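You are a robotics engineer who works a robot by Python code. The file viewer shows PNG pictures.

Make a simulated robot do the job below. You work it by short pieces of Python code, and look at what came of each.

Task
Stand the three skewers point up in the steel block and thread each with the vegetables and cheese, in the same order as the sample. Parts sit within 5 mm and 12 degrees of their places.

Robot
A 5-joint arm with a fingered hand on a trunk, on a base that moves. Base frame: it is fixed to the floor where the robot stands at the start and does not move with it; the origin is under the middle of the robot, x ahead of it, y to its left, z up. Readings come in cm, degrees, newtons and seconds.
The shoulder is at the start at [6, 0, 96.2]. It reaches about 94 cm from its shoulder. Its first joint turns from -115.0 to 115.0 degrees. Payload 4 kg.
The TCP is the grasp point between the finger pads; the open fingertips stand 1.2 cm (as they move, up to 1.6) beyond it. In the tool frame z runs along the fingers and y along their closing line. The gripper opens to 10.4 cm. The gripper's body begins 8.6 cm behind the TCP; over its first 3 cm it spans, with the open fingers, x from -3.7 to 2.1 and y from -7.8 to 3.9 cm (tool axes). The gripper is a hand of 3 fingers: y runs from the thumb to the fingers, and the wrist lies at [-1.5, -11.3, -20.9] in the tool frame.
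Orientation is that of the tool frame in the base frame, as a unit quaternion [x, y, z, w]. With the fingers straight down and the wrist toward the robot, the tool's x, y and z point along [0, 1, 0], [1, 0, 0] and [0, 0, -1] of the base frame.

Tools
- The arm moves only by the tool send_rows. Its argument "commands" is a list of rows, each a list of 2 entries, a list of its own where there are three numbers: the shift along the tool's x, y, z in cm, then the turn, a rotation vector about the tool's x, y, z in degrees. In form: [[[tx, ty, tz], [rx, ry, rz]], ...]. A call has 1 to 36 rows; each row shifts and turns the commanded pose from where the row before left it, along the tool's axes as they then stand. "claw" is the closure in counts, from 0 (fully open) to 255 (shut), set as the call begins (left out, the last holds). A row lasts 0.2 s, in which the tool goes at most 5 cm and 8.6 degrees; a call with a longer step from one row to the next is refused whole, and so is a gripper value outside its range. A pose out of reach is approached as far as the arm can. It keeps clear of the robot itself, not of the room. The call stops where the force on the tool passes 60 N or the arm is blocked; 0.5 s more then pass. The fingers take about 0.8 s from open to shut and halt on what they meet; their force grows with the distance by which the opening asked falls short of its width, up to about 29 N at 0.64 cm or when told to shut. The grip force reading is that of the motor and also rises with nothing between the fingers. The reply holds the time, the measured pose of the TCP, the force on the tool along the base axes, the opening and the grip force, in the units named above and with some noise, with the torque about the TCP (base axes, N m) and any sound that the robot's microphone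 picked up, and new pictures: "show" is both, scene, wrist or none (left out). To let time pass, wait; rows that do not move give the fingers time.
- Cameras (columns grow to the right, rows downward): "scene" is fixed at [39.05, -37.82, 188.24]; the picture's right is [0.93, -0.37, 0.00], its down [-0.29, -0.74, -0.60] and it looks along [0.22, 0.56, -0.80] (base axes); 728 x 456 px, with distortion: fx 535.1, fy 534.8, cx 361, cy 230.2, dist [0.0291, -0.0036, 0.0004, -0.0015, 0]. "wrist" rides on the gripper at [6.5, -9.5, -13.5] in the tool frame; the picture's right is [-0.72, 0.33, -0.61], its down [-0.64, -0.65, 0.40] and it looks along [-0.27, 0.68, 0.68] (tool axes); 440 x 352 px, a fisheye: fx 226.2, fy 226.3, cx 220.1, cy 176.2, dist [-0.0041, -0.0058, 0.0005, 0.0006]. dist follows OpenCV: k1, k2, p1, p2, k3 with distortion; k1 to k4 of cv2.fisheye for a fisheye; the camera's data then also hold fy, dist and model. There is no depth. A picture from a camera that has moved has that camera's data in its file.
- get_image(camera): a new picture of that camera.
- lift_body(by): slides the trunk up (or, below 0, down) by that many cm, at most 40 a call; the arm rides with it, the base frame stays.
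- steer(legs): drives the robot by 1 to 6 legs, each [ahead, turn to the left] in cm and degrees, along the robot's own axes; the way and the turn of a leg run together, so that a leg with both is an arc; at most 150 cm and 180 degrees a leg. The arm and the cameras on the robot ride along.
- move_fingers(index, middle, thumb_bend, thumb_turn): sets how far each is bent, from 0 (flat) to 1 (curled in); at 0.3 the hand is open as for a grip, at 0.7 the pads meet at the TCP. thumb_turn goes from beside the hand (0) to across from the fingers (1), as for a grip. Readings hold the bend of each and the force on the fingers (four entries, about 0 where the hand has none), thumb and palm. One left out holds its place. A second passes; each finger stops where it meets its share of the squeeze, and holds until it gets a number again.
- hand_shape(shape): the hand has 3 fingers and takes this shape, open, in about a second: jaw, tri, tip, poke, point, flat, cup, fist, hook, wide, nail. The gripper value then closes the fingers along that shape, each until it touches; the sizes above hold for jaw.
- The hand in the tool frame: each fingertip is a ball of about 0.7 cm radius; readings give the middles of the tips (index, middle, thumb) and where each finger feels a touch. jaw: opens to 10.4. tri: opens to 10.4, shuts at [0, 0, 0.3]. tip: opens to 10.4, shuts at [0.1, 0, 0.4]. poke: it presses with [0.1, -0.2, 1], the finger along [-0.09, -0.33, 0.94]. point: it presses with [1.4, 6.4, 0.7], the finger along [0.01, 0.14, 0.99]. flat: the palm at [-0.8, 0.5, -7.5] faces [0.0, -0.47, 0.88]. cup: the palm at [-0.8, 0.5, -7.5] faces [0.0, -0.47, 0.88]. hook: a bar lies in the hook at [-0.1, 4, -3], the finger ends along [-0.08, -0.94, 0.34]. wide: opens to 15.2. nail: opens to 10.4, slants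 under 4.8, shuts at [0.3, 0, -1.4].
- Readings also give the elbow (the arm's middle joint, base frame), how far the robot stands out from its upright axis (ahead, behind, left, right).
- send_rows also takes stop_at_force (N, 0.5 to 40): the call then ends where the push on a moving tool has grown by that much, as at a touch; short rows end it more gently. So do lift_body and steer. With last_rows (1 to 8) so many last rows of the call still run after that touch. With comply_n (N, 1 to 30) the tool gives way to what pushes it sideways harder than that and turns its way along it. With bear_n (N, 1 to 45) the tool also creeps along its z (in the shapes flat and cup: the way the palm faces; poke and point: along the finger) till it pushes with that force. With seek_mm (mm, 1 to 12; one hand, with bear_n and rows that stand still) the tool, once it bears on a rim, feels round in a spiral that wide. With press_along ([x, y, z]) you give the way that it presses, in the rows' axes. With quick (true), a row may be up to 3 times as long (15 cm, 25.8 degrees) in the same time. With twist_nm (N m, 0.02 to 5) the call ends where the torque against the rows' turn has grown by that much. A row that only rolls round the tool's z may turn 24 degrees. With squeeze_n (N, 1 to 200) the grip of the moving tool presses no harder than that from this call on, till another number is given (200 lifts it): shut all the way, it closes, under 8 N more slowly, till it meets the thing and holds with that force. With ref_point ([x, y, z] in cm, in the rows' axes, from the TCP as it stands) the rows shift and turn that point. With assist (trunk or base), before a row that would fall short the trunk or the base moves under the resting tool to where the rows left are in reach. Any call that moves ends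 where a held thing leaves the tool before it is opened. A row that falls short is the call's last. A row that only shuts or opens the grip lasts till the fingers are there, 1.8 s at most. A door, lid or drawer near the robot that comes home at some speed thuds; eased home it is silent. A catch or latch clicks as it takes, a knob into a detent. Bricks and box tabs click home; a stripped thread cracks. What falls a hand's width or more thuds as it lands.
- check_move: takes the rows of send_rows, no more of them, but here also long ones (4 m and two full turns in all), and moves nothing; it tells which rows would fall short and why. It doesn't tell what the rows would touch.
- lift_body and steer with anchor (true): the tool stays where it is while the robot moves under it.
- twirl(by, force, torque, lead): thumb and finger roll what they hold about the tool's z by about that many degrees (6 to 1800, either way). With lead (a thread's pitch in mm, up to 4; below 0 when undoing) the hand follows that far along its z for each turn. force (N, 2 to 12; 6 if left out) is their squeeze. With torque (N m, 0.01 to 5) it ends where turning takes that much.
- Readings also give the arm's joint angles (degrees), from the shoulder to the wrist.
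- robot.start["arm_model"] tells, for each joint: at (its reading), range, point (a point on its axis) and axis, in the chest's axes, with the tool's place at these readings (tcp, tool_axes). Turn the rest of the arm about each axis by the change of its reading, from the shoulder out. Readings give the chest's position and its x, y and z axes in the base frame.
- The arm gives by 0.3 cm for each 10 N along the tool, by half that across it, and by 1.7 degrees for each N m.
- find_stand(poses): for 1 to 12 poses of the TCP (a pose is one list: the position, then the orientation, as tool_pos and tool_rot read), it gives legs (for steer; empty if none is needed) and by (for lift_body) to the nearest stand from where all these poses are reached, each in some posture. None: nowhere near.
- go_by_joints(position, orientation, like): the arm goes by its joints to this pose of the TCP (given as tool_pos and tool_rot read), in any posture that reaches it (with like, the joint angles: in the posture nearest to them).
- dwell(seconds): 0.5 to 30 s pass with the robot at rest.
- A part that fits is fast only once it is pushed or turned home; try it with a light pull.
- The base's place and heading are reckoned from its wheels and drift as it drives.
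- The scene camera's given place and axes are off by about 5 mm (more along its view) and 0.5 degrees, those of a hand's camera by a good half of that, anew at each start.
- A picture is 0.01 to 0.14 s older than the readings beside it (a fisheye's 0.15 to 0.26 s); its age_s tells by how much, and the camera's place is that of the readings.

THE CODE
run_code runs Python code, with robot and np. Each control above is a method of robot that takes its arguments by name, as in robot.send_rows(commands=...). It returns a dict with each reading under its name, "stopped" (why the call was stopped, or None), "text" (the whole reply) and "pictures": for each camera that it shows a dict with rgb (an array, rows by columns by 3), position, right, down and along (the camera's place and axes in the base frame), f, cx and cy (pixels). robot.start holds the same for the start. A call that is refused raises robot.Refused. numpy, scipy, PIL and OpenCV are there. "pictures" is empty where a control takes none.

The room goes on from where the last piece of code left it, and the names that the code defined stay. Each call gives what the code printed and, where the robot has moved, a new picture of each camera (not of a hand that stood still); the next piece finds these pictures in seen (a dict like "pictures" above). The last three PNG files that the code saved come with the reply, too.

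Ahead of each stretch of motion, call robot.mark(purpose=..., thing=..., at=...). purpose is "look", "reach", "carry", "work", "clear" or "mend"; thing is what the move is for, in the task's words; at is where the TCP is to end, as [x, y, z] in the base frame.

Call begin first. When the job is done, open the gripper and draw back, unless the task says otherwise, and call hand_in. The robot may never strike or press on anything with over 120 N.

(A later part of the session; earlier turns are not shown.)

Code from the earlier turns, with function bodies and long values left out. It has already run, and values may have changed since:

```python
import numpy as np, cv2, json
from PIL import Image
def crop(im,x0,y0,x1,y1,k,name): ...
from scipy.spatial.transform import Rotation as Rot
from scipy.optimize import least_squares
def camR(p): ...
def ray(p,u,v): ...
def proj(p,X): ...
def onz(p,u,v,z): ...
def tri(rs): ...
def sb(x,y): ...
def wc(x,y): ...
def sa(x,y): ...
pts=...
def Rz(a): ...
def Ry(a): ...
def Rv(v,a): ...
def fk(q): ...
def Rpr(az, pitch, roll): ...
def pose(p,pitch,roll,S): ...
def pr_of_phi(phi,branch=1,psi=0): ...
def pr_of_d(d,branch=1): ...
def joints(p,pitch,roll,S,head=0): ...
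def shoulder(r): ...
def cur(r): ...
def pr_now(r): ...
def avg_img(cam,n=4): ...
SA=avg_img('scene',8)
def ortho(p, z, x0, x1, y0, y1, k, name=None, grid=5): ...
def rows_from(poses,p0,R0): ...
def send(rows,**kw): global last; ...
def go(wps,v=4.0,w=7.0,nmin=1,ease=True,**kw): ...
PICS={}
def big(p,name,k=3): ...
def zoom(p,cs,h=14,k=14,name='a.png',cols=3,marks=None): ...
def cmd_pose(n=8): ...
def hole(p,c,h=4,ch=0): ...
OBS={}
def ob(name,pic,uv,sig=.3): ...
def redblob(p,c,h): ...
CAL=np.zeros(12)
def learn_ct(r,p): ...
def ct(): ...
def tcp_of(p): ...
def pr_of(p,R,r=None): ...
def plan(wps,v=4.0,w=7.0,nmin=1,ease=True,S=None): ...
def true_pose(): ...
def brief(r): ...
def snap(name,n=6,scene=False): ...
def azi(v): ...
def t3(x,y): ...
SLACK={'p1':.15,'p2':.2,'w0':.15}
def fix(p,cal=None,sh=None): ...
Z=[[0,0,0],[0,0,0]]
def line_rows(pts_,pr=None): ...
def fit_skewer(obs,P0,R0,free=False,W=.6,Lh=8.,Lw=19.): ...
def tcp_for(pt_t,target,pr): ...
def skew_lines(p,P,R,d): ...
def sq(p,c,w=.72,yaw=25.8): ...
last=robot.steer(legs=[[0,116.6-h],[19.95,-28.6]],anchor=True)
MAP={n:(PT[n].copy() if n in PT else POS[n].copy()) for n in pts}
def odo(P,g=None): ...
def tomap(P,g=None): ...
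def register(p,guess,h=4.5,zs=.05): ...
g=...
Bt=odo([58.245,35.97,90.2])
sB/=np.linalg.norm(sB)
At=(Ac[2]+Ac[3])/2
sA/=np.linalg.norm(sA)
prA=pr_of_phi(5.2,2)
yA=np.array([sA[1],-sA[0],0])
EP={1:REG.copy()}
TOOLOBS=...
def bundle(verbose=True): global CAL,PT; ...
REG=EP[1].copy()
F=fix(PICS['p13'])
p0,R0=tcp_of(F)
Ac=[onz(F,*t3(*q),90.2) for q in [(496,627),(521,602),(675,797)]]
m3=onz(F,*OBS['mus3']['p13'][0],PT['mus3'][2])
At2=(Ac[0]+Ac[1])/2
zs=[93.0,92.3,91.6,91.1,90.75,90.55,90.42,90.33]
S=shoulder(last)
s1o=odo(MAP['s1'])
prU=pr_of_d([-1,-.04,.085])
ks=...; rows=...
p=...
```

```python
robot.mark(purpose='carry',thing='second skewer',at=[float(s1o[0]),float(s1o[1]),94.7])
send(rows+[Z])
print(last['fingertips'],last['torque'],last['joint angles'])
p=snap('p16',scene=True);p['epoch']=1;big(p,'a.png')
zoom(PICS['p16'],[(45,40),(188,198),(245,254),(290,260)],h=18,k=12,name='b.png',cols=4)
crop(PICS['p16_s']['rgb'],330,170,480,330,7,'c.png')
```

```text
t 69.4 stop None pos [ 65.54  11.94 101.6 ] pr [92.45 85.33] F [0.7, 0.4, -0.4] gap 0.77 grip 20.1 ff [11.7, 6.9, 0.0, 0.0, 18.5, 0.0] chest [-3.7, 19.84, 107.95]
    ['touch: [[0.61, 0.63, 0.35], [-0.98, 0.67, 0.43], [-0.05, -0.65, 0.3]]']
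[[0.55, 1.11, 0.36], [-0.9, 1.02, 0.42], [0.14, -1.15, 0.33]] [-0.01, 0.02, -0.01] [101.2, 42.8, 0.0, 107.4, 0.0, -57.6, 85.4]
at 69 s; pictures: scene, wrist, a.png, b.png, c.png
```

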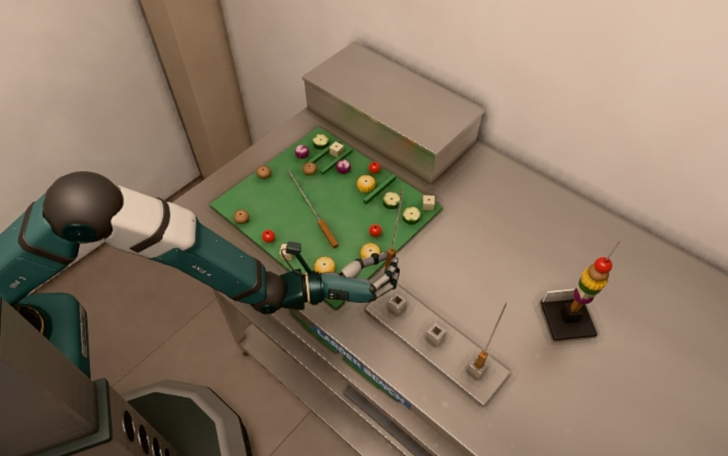

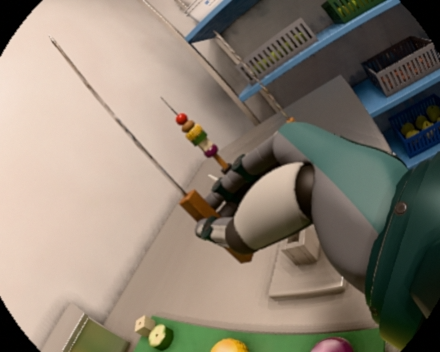

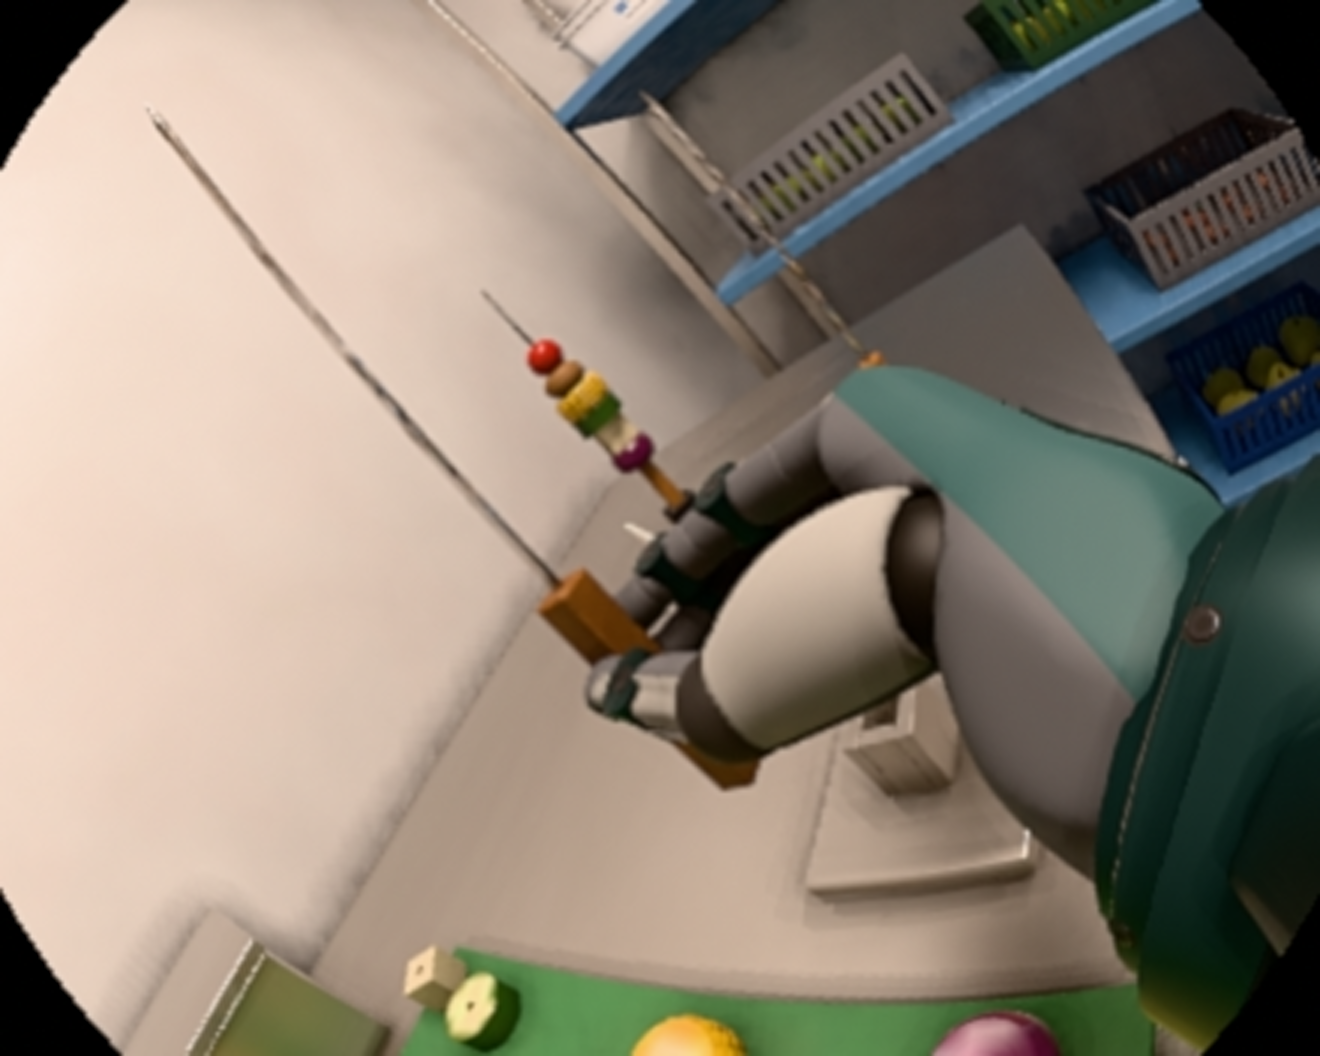

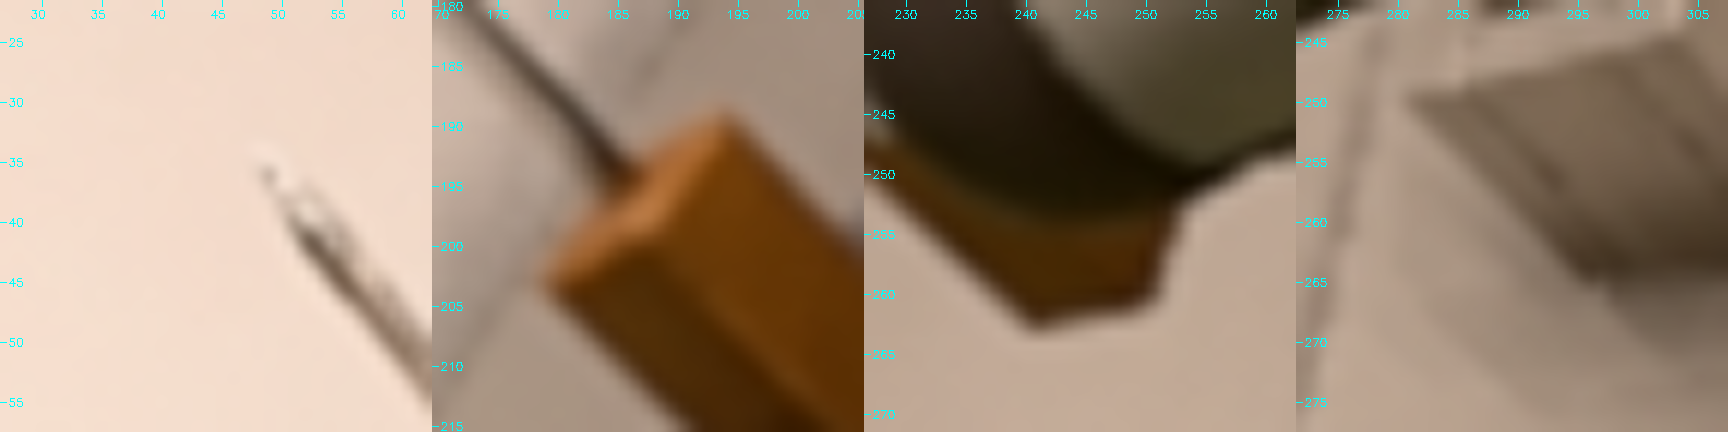

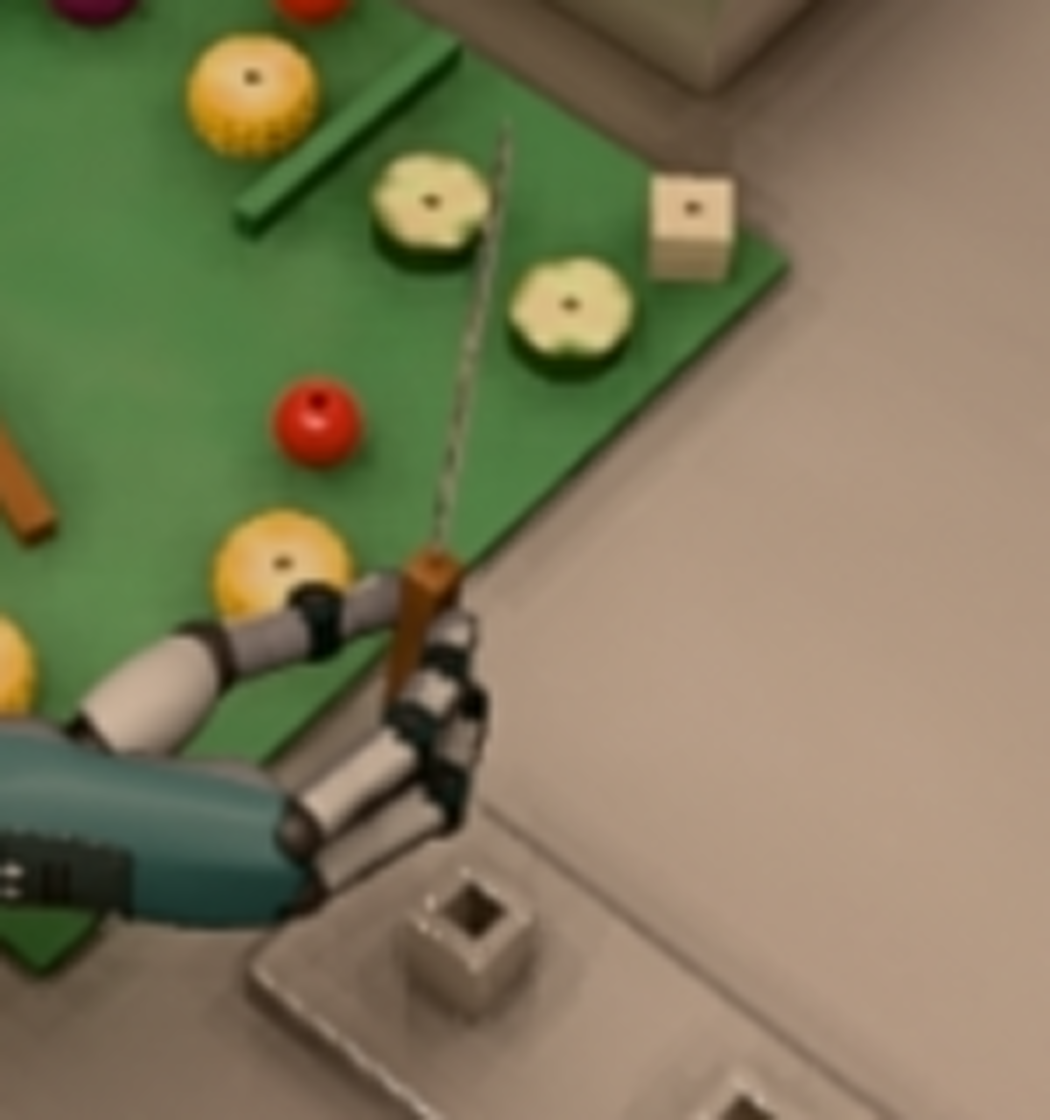

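```python
def cam(k):
    p=PICS[k] if isinstance(k,str) else k;F=fix(p)
    if p['model']!='fisheye':
        F['position']=odo(F['position'])
        for a in ('right','down','along'): F[a]=Rz(REG[3])@F[a]
    return F
def fit_skewer(obs,P0,R0,free=False,W=.6,Lh=7.85,Lw=19.1):
    Fs={k:cam(k) for k,_,_,_ in obs}
    def res(x):
        R=Rot.from_rotvec(x[3:6]).as_matrix()@R0;w,lh,lw=x[6:9];o=[(x[6:9]-[W,Lh,Lw])/(np.array([.05,.5,.5]) if free else np.array([.01,.05,.2])),x[3:6]/.1]
        for k,(a,b,c),uv,sg in obs:
            o.append((proj(Fs[k],P0+x[:3]+R@[{0:0,-1:-lh,1:lw}[a],b*w,c*w])-uv)/sg)
        return np.concatenate(o)
    r=least_squares(res,np.r_[np.zeros(6),W,Lh,Lw]);x=r.x;sd=np.sqrt(np.diag(np.linalg.inv(r.jac.T@r.jac)))
    print('dims',x[6:],'res',r.fun[6:].round(1),'sd',sd[:3],np.degrees(sd[3:6]))
    return P0+x[:3],Rot.from_rotvec(x[3:6]).as_matrix()@R0,x[6:]
def c7(x,y): return (330+(x+.5)/7-.5,170+(y+.5)/7-.5)
p0,R0=tcp_of(PICS['p16'])
obs=[('p16',(0,-1,-1),(188.2,199.8),.6),('p16',(0,1,-1),(194,188),.5),('p16',(0,-1,1),(178.2,203.2),.5),('p16',(-1,-1,-1),(251,261.2),.4),('p16',(-1,-1,1),(240.5,263.3),.4),('p16',(1,0,0),(47.8,34),.8),
('p16_s',(0,0,0),c7(434,568),.4),('p16_s',(1,0,0),c7(509,115),.7)]
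Pk,Rk,dims=fit_skewer(obs,p0+R0@[2.6,0,.4],R0)
top_t=R0.T@(Pk-p0);Rk_t=R0.T@Rk;foot_t=top_t-Rk_t[:,0]*dims[1];SKD=dims
print('top',Pk,'foot',Pk-Rk[:,0]*dims[1],'axis',Rk[:,0]*100,'yaw',azi(Rk[:,2]),'in tool',top_t,Rk_t*100,'socket',odo(MAP['s1']),25.8+REG[3])
prU=pr_of_d(-Rk_t[:,0]);print(prU)
```

```text
dims [ 0.6   7.88 19.14] res [-1.5 -2.   0.6  1.3  0.3  0.7 -0.4 -0.1  0.1 -0.2 -0.6  0.1 -0.6  1.5  0.3  0.6] sd [0.06 0.02 0.03] [0.19 0.27 1.96]
top [ 66.14  12.12 104.15] foot [65.89 12.45 96.28] axis [ 3.14 -4.11 99.87] yaw 25.703853758102834 in tool [2.59 0.16 0.41] [[99.36 -8.53  7.47]
 [ 8.93 99.47 -5.17]
 [-6.99  5.8  99.59]] socket [66.07  7.77 92.7 ] 24.80742457482053
(np.float64(90.1154332802581), np.float64(83.49307793237216))
at 69 s; pictures: none, as the robot has not moved
```

```python
last=robot.steer(legs=[[-4.0,0]]);brief(last);print(last['robot x, y, heading'])
p=snap('p17',scene=True);big(p,'a.png')
zoom(p,[(275,268),(245,254),(188,198)],h=18,k=12,name='b.png',marks=[sq(fix(p),odo(MAP['s1']),yaw=25.8+REG[3])])
print(redblob(p,proj(fix(p),odo(MAP['stom'])),12),proj(fix(p),odo(MAP['stom'])))
```

```text
t 70.3 stop None pos [ 65.34   8.13 101.57] pr [92.58 85.29] F [-0.1, 0.0, 0.3] gap 0.77 grip 20.2 ff [11.6, 7.0, 0.0, 0.0, 18.5, 0.0] chest [-3.84, 15.94, 107.82]
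    ['touch: [[0.62, 0.76, 0.38], [-1.04, 0.67, 0.45], [0.02, -0.6, 0.27]]']
[-4.03, 15.73, 86.5]
[167.97 131.07] [168.52 130.71]
at 70 s; pictures: scene, wrist, a.png, b.png
```

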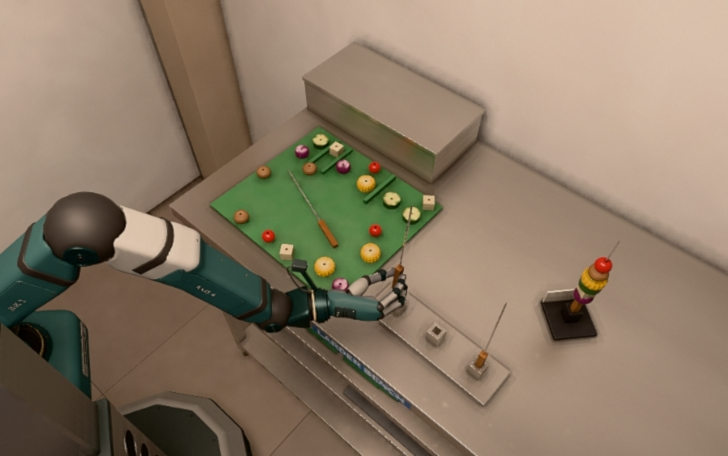

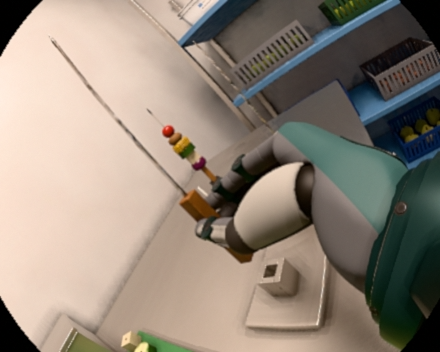

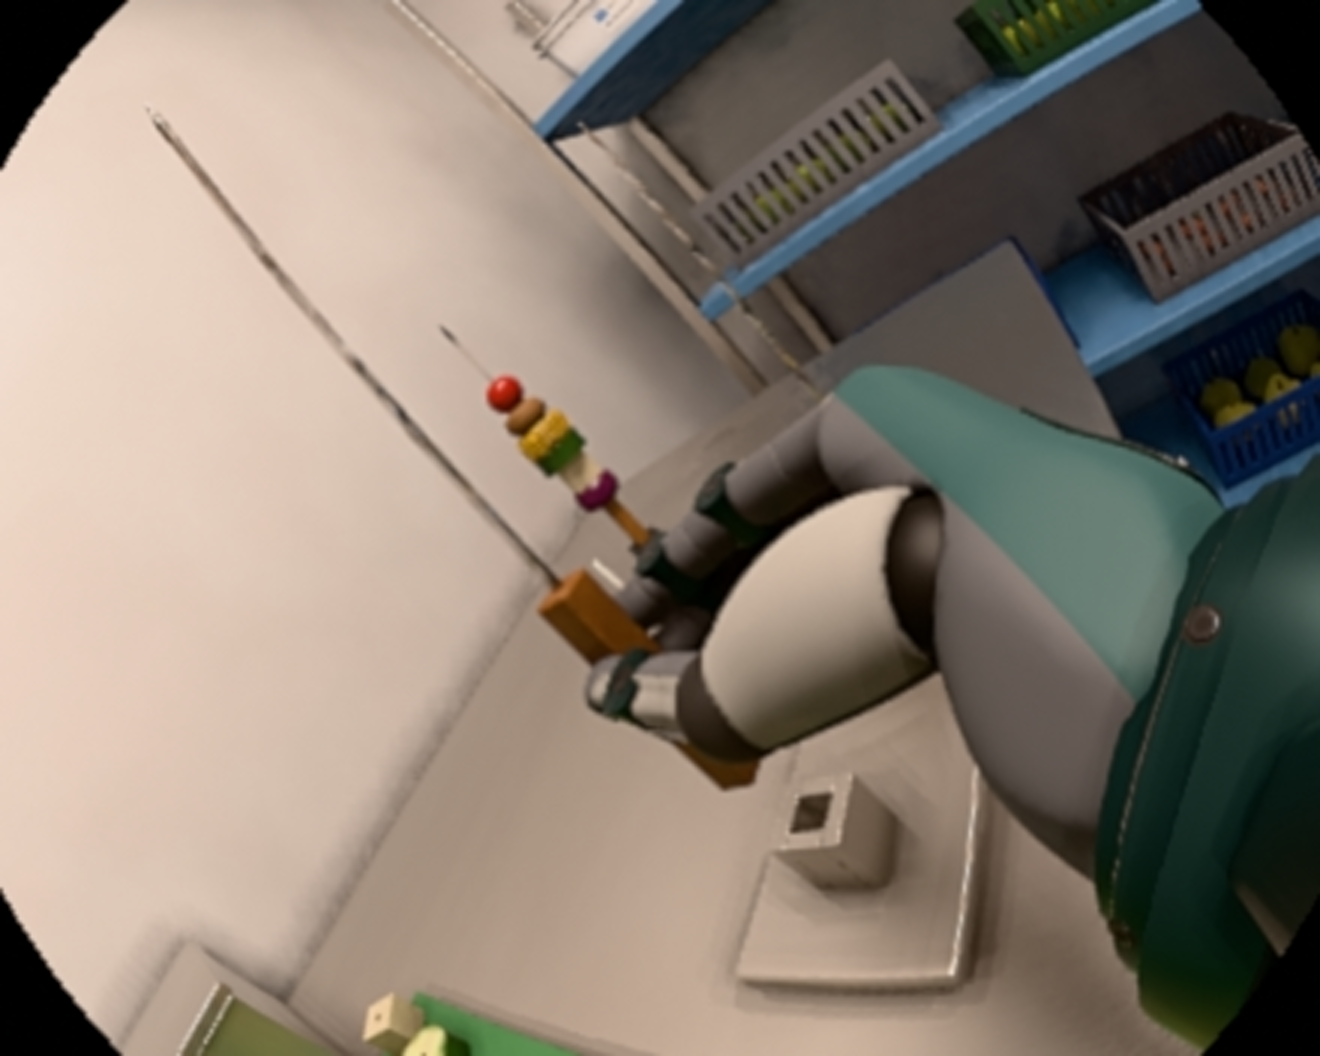

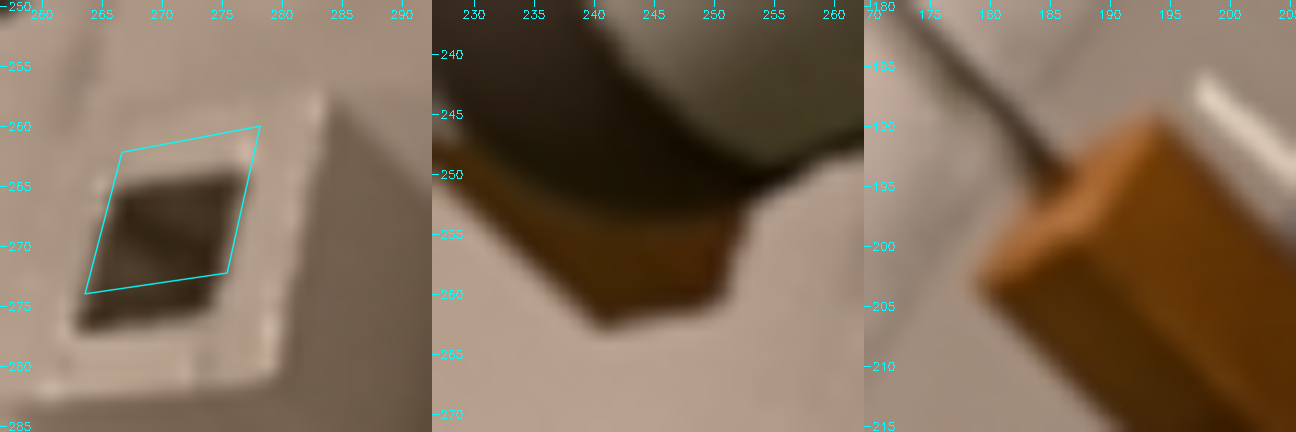

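```python
F=cam('p17');c=np.array([onz(F,*q,92.7) for q in [(266,265.2),(277.3,263.6),(274.2,275.7),(262.5,277.5)]]);sk=c.mean(0);print(c,sk,[azi(c[i]-c[i-1]).round(1) for i in range(4)])
pT,RT=tcp_for(foot_t,(sk[0],sk[1],93.25),prU);print(pT,azi(RT@Rk_t[:,2]))
rows,ks=plan([(pT,*prU)],v=1.0,w=2,nmin=4);send(rows+[Z,Z])
p=snap('p18',scene=True);p0,R0=tcp_of(p);print('foot',p0+R0@foot_t,'axis',R0@Rk_t[:,0]*100,cmd_pose()[0])
a=zoom(p,[(250,258)],h=22,k=14,name=None,cols=1);b=zoom(p,[(250,258)],h=22,k=14,name=None,cols=1,marks=skew_lines(fix(p),p0+R0@top_t,R0@Rk_t,SKD)+[sq(fix(p),sk,yaw=24.8)])
Image.fromarray(np.hstack([a,b])).save('a.png')
zoom(PICS['p18_s'],[(398,296)],h=16,k=18,name='b.png',cols=1)
```

```text
[[66.85  7.76 92.7 ]
 [65.54  7.21 92.7 ]
 [64.99  8.5  92.7 ]
 [66.26  9.11 92.7 ]] [65.91  8.15 92.7 ] [np.float64(-66.5), np.float64(-157.3), np.float64(113.1), np.float64(26.0)]
[65.39  7.86 98.57] 25.617428162052445
t 71.8 stop None pos [65.39  7.94 98.62] pr [90.29 83.56] F [0.0, 0.9, -0.5] gap 0.77 grip 19.8 ff [11.3, 7.3, 0.0, 0.0, 18.5, 0.1] chest [-3.99, 15.85, 107.88]
    ['mean force: [0.44, -0.13, -0.33]', 'touch: [[0.56, 0.69, 0.39], [-1.0, 0.58, 0.4], [-0.05, -0.67, 0.29]]']
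foot [65.9   8.24 93.3 ] axis [  0.26  -0.19 100.  ] [65.39  7.87 98.58]
at 72 s; pictures: scene, wrist, a.png, b.png
```

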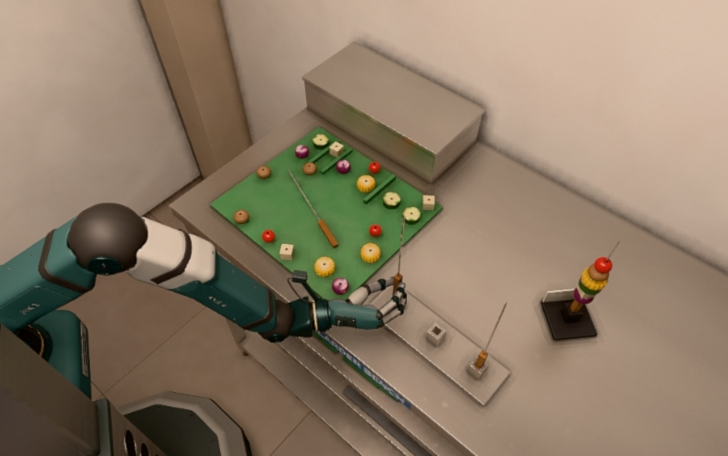

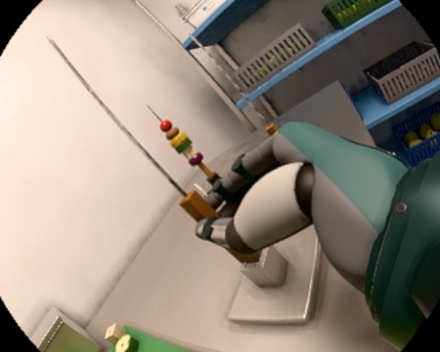

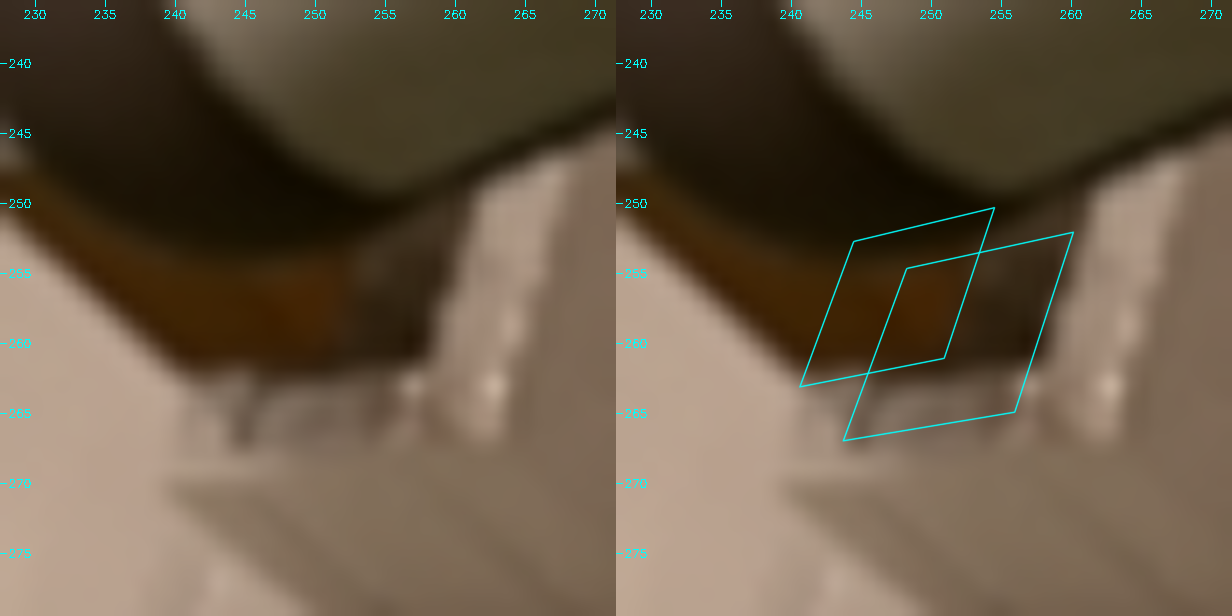

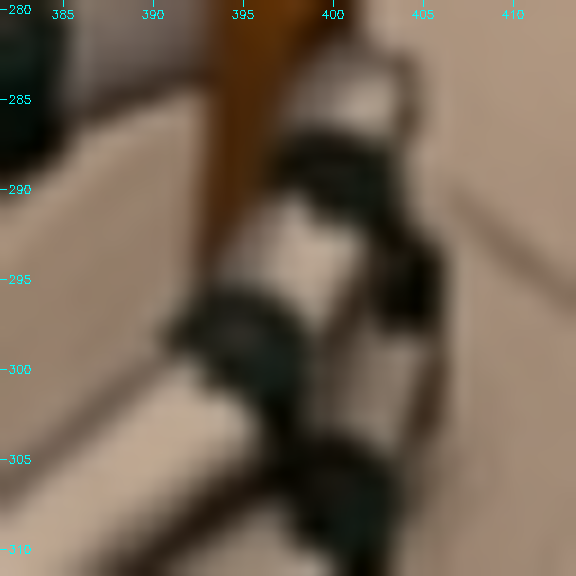

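```python
F=cam('p18');Q=Rz(24.8)
a=onz(F,258,261.4,92.7)-Q@[-.71,.71,0];b=onz(F,245.8,263.3,92.7)-Q@[.71,.71,0];c=onz(F,238.8,270,92.7)-Q@[1.3,1.3,0];print(a,b,c,odo(MAP['s1']))
print(redblob(p,proj(F,odo(MAP['stom'])),12),proj(F,odo(MAP['stom'])),hole(p,proj(F,odo(MAP['che2'])),3),proj(F,odo(MAP['che2'])))
zoom(p,[(255,264)],h=26,k=16,name='a.png',cols=1,marks=[sq(F,odo(MAP['s1']),yaw=24.8),sq(F,odo(MAP['s1']),w=1.3,yaw=24.8)])
```

```text
[65.96  7.77 92.7 ] [66.01  7.75 92.7 ] [65.97  7.84 92.7 ] [66.07  7.77 92.7 ]
[165.34 125.4 ] [164.78 126.45] [109.19 330.86] [108.43 331.17]
at 72 s; pictures: a.png
```

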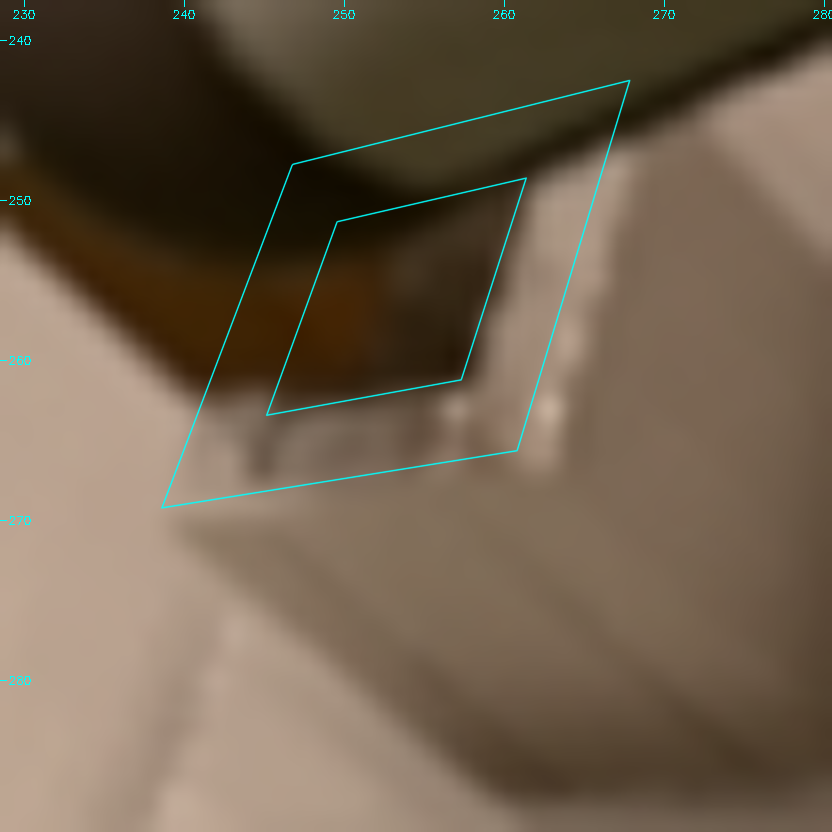

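```python
pc,Rc=cmd_pose();x,y=pc[0]+.09,pc[1]-.49
P=[(pc[0]+.06,pc[1]-.35,98.5),(x,y,98.38),(x,y,98.25),(x,y,98.1),(x,y,97.95),(x,y,97.8)]+[(x,y,z) for z in (97.6,97.25,96.8,96.3,95.8,95.4,95.1,94.9,94.75,94.6,94.48,94.36,94.25)]
send(line_rows(P,prU),stop_at_force=3.5)
p=snap('p19',scene=True);p0,R0=tcp_of(p);print('foot',p0+R0@foot_t,last['torque']);big(p,'a.png')
```

```text
t 76.2 stop stopped in row 19: the force on the tool changed by as much as was asked; the commanded pose now lies on the row's line, as far along as the tool got pos [65.6   7.29 94.57] pr [90.23 83.57] F [0.2, 0.9, 2.7] gap 0.77 grip 20.0 ff [11.4, 7.3, 0.0, 0.1, 18.9, 0.1] chest [-4.01, 15.84, 107.88]
    ['touch: [[0.58, 0.69, 0.44], [-1.05, 0.64, 0.43], [0.01, -0.73, 0.31]]', "stopped in row 19: the force on the tool changed by as much as was asked; the commanded pose now lies on the row's line, as far along as the tool got"]
foot [66.11  7.58 89.25] [0.01, 0.0, 0.02]
at 76 s; pictures: scene, wrist, a.png
```

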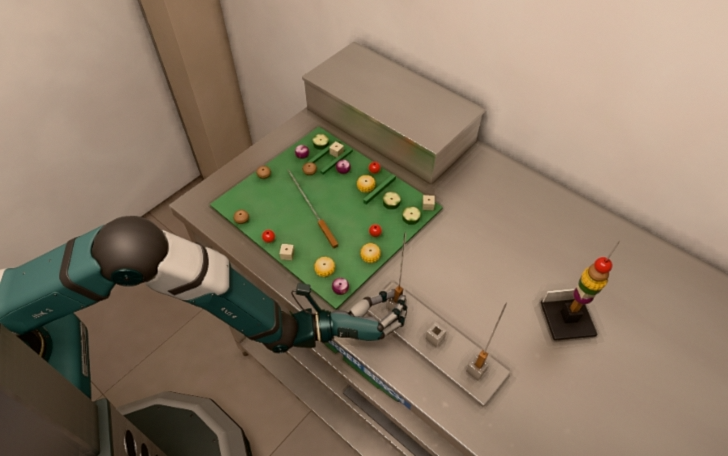

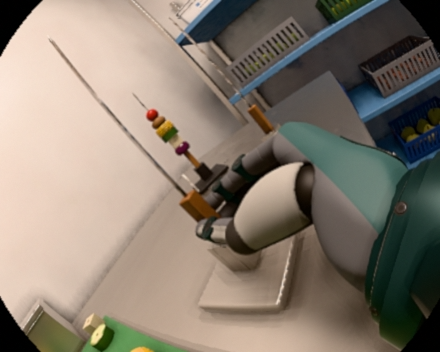

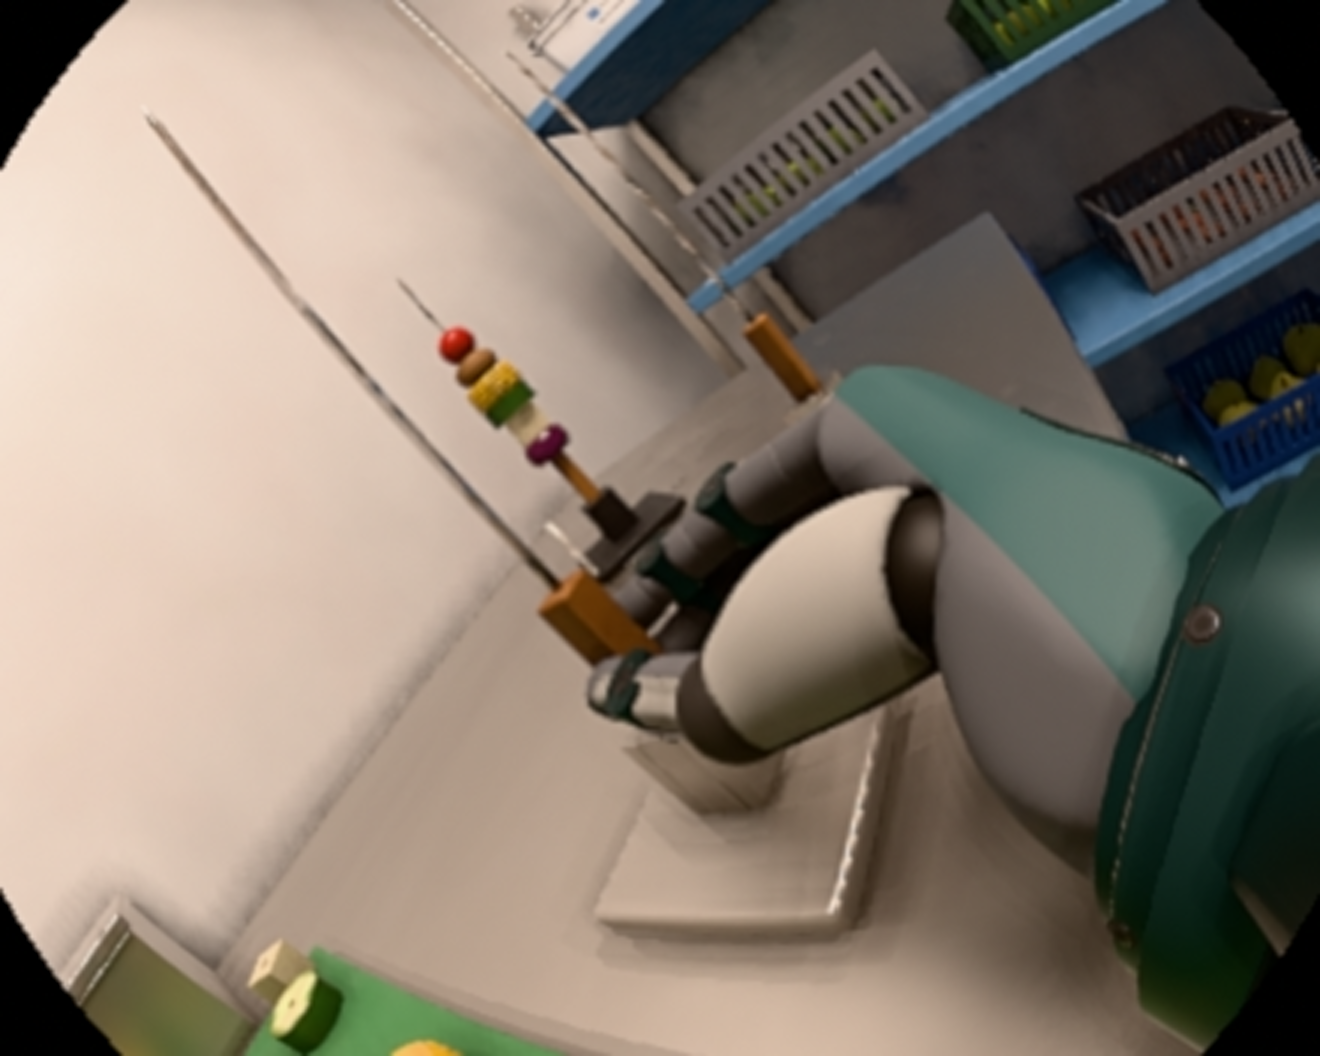

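```python
robot.mark(purpose='clear',thing='second skewer',at=[61.5,5.7,97])
send([Z],claw=175)
S=shoulder(last)
gp=Bt-1.4*sB
for ph in (-1,0,1,2):
    p_,R,az=pose(gp,*pr_of_phi(ph),S);print(ph,azi(R[:,1])+90-3-azi(sB))
prB=pr_of_phi(0)
rows,ks=plan([((62.3,6,96.2),90.5,83.5),((58.5,7.5,100),98,76),((57.5,20,101),122,38),((59.2,32,97),141,3),((gp[0],gp[1],93.6),*prB)],v=4,w=7.5)
print(len(rows),robot.check_move(commands=rows)['text'])
for k in ks[:9]:
    p_,R,_=pose(k[:3],k[3],k[4],S);print(k,'tips to skewer',[np.linalg.norm((p_+R@t)[:2]-[66,7.8]).round(1) for t in ([0,2.5,.4],[0,-2.5,.4])])
robot.mark(purpose='reach',thing='third skewer',at=[float(gp[0]),float(gp[1]),90.3])
send(rows+[Z],claw=180)
p=snap('p20',scene=True);big(p,'a.png')
```

```text
t 77.5 stop None pos [65.6   7.28 94.52] pr [90.26 83.55] F [-0.5, -0.4, 0.4] gap 3.23 grip 0.0 ff [0.1, 0.0, 0.0, 0.0, 0.1, 0.1] chest [-3.99, 15.84, 107.88]
    ['mean force: [0.1, -0.01, 0.6]']
-1 -0.2896992584024076
0 1.1282376515107018
1 2.547310694208008
2 3.965515728688146
19 every row is in reach
fingertips at the last pose, as now bent (base frame): [[61.5, 34.5, 93.2], [61.9, 32.8, 93.2], [57.0, 33.1, 93.3]]
[63.77  6.35 95.31 90.22 83.5 ] tips to skewer [np.float64(3.8), np.float64(2.9)]
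[60.79  6.23 97.51 92.   82.25] tips to skewer [np.float64(5.5), np.float64(5.8)]
[58.72  7.2  99.75 96.8  77.37] tips to skewer [np.float64(6.6), np.float64(8.1)]
[ 58.26   8.51 100.24 101.14  72.01] tips to skewer [np.float64(6.5), np.float64(9.0)]
[ 58.    10.13 100.5  105.03  66.54] tips to skewer [np.float64(6.5), np.float64(10.0)]
[ 57.8   11.92 100.7  108.58  61.05] tips to skewer [np.float64(6.9), np.float64(11.2)]
[ 57.67  13.81 100.83 111.88  55.59] tips to skewer [np.float64(7.8), np.float64(12.5)]
[ 57.58  15.73 100.92 115.02  50.19] tips to skewer [np.float64(9.1), np.float64(13.9)]
[ 57.52  17.64 100.98 118.07  44.84] tips to skewer [np.float64(10.5), np.float64(15.4)]
t 81.7 stop None pos [59.19 33.61 93.63] pr [143.08  -0.  ] F [0.1, 0.1, 0.3] gap 3.08 grip 0.0 ff [0.1, 0.0, 0.0, 0.1, 0.0, 0.0] chest [-4.0, 15.84, 107.88]
at 82 s; pictures: scene, wrist, a.png
```

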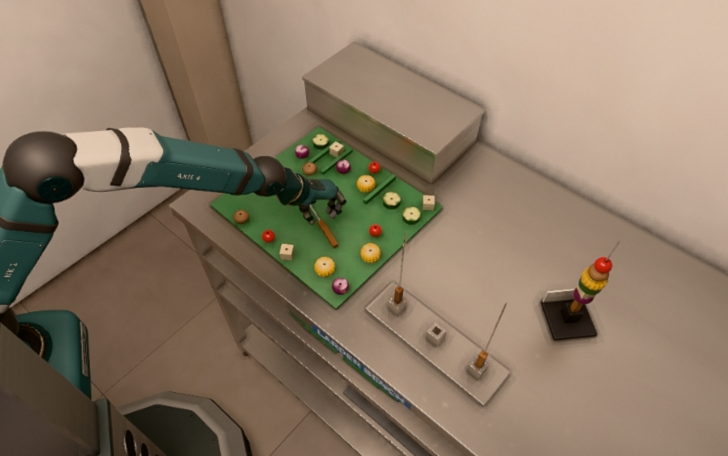

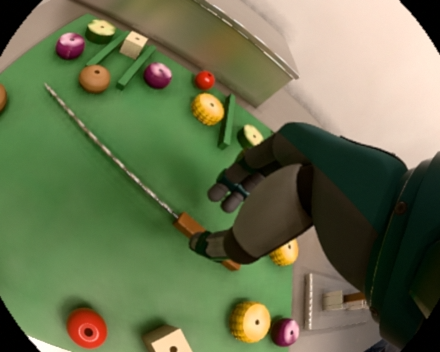

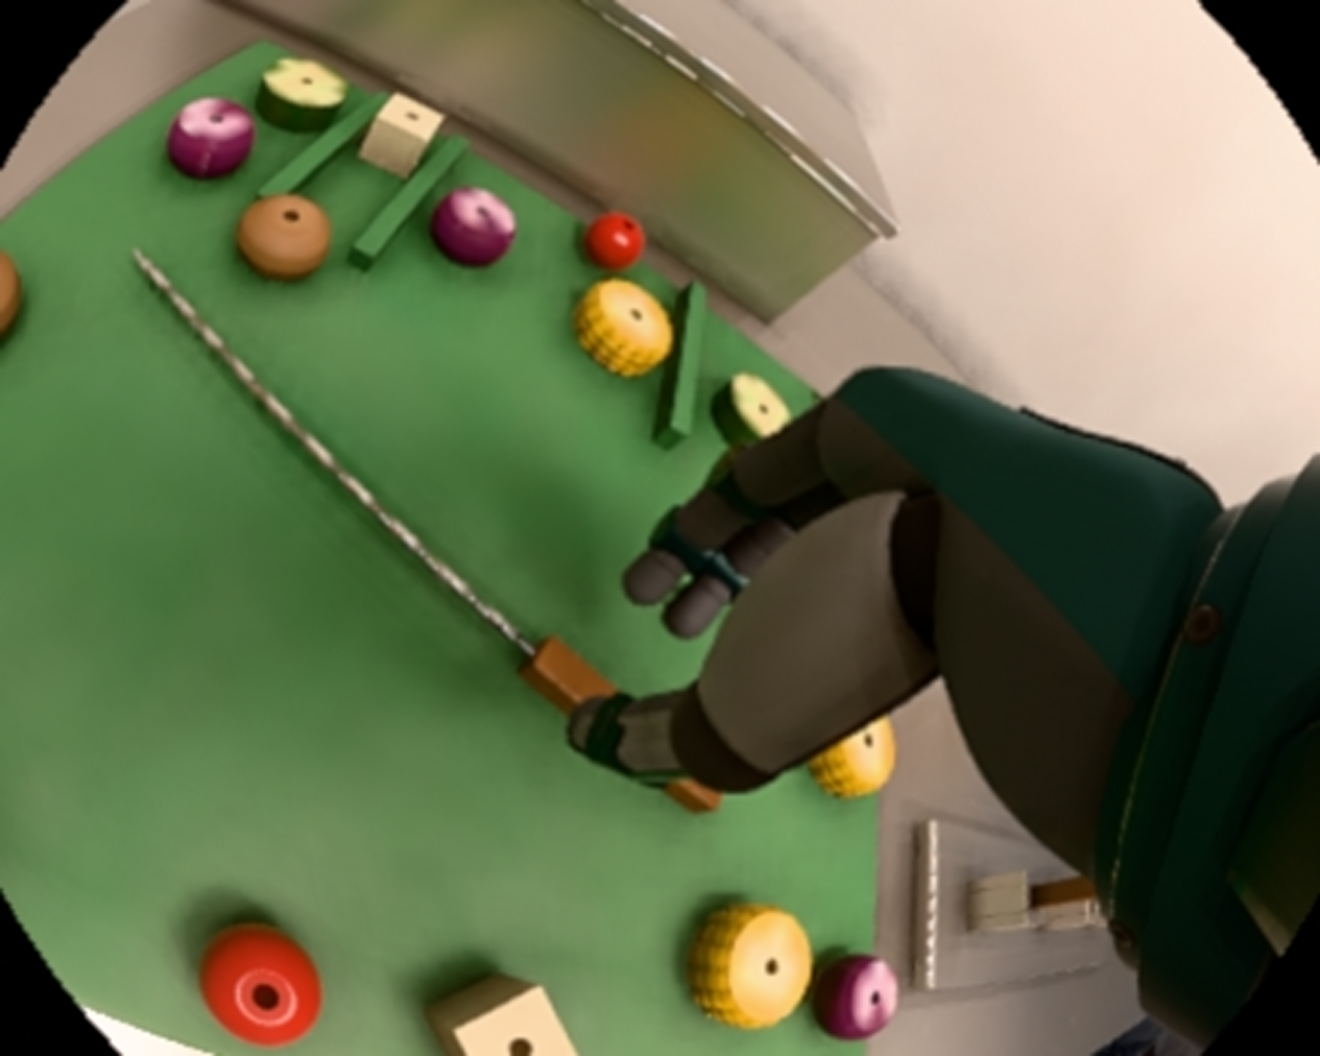

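```python
PICS['p20']['epoch']=2;EP[2]=REG.copy();SLACK['p20']=.07
for n,q in dict(zuc1=(307,81),oni1=(217,118),che1=(412,117),mus2=(291,216),tom1=(627,225),cor1=(636,314),zuc2=(763,409),cor2=(868,740),cor3=(772,967),oni3=(875,998),tom3=(266,997)).items():
    ob(n,'p20',hole(PICS['p20'],t3(*q),3.5 if q[1]<600 else 5),.3 if n[:3] in ('che','zuc','cor') else .5)
ob('oni1','S',sa(508,168),1.)
bundle();REG=EP[2].copy()
for n in MAP:
    if n in PT: MAP[n]=PT[n].copy()
F=cam('p20');p0,R0=tcp_of(PICS['p20']);c=[onz(F,*t3(*q),90.2) for q in [(530,664),(553,635)]];Bt2=(c[0]+c[1])/2;print(c,Bt2,Bt,'tcp',p0,cmd_pose()[0],last['tool_pos'])
gp=Bt2-1.45*sB;print(gp)
zs=[93.0,92.3,91.6,91.1,90.75,90.5,90.37,90.27]
send(line_rows([(gp[0]+.05,gp[1],z) for z in zs],prB),stop_at_force=1.5)
```

```text
cal [ 0.04  0.29 -0.27  0.03  0.    0.05 -0.25  0.36  0.1  -0.42  0.26 -0.01] sd [0.04 0.05 0.08 0.11 0.08 0.09 0.32 0.27 0.25 0.13 0.15 0.12] rms 0.501195866913494 {1: array([ 0.84, -1.11, -0.  , -0.99]), 2: array([ 0.88, -1.08, -0.  , -0.87])} {'p1': array([-0.05, -0.17, -0.03]), 'p2': array([ 0.03,  0.02, -0.15]), 'w0': array([ 0.15, -0.03,  0.04]), 'p11': array([-0.03, -0.05, -0.02]), 'p3b': array([ 0.04, -0.01,  0.03]), 'p4': array([0.  , 0.04, 0.01]), 'p6': array([-0.02,  0.04, -0.01]), 'p12': array([ 0.01, -0.03,  0.02]), 'p13': array([-0.01,  0.03, -0.02]), 'p20': array([-0.,  0.,  0.])}
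{'p11': {'cor2': [-0.5, -0.1]}, 'p12': {'mus1': [0.8, -0.1]}, 'p13': {'mus1': [0.9, -0.4]}, 'p2': {'hc1': [-0.6, 0.9], 'hc3': [0.4, -0.8]}, 'p20': {'cor2': [0.4, 1.2], 'tom3': [0.0, -0.5]}}
{'zuc1': [66.82, 60.74, 90.65], 'che1': [69.51, 56.12, 91.45], 'mus1': [50.14, 55.63, 90.93], 'mus2': [61.09, 52.63, 90.95], 'oni2': [68.98, 49.95, 91.12], 'tom1': [76.14, 46.69, 91.62], 'cor1': [72.29, 42.76, 91.06], 'zuc2': [76.0, 35.7, 90.65], 'zuc3': [78.49, 29.84, 90.65], 'che2': [83.76, 31.6, 91.45], 'tom2': [68.84, 28.51, 91.62], 'cor2': [65.56, 23.4, 91.07], 'cor3': [54.93, 23.67, 91.08], 'oni3': [56.44, 17.82, 91.13], 'che3': [48.47, 30.21, 91.46], 'tom3': [45.81, 35.81, 91.62], 'mus3': [41.65, 44.21, 90.95], 's1': [65.59, 8.99, 92.71], 's2': [69.95, 0.02, 92.71], 's3': [74.26, -8.98, 92.71], 'stom': [97.67, -5.67, 108.65], 'stip': [97.55, -5.71, 116.12], 'hc1': [71.56, 31.69, 90.25], 'hc2': [72.79, 32.34, 90.06], 'hc3': [75.23, 24.95, 90.51], 'hc0': [71.65, 31.66, 89.06], 'ctop': [74.11, -8.6, 103.37], 'oni1': [61.18, 58.95, 90.94]}
[array([58.51, 34.96, 90.2 ]), array([59.81, 34.99, 90.2 ])] [59.16 34.97 90.2 ] [59.19 34.88 90.18] tcp [59.19 33.61 93.63] [59.33 33.56 93.62] [59.1, 33.49, 93.48]
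[59.28 33.53 90.2 ]
t 83.9 stop None pos [59.29 33.47 90.38] pr [143.05  -0.08] F [-0.6, 0.6, 0.4] gap 3.08 grip 0.0 ff [0.0, 0.0, 0.0, 0.0, 0.0, 0.0] chest [-4.0, 15.84, 107.88]
at 84 s; pictures: scene, wrist
```

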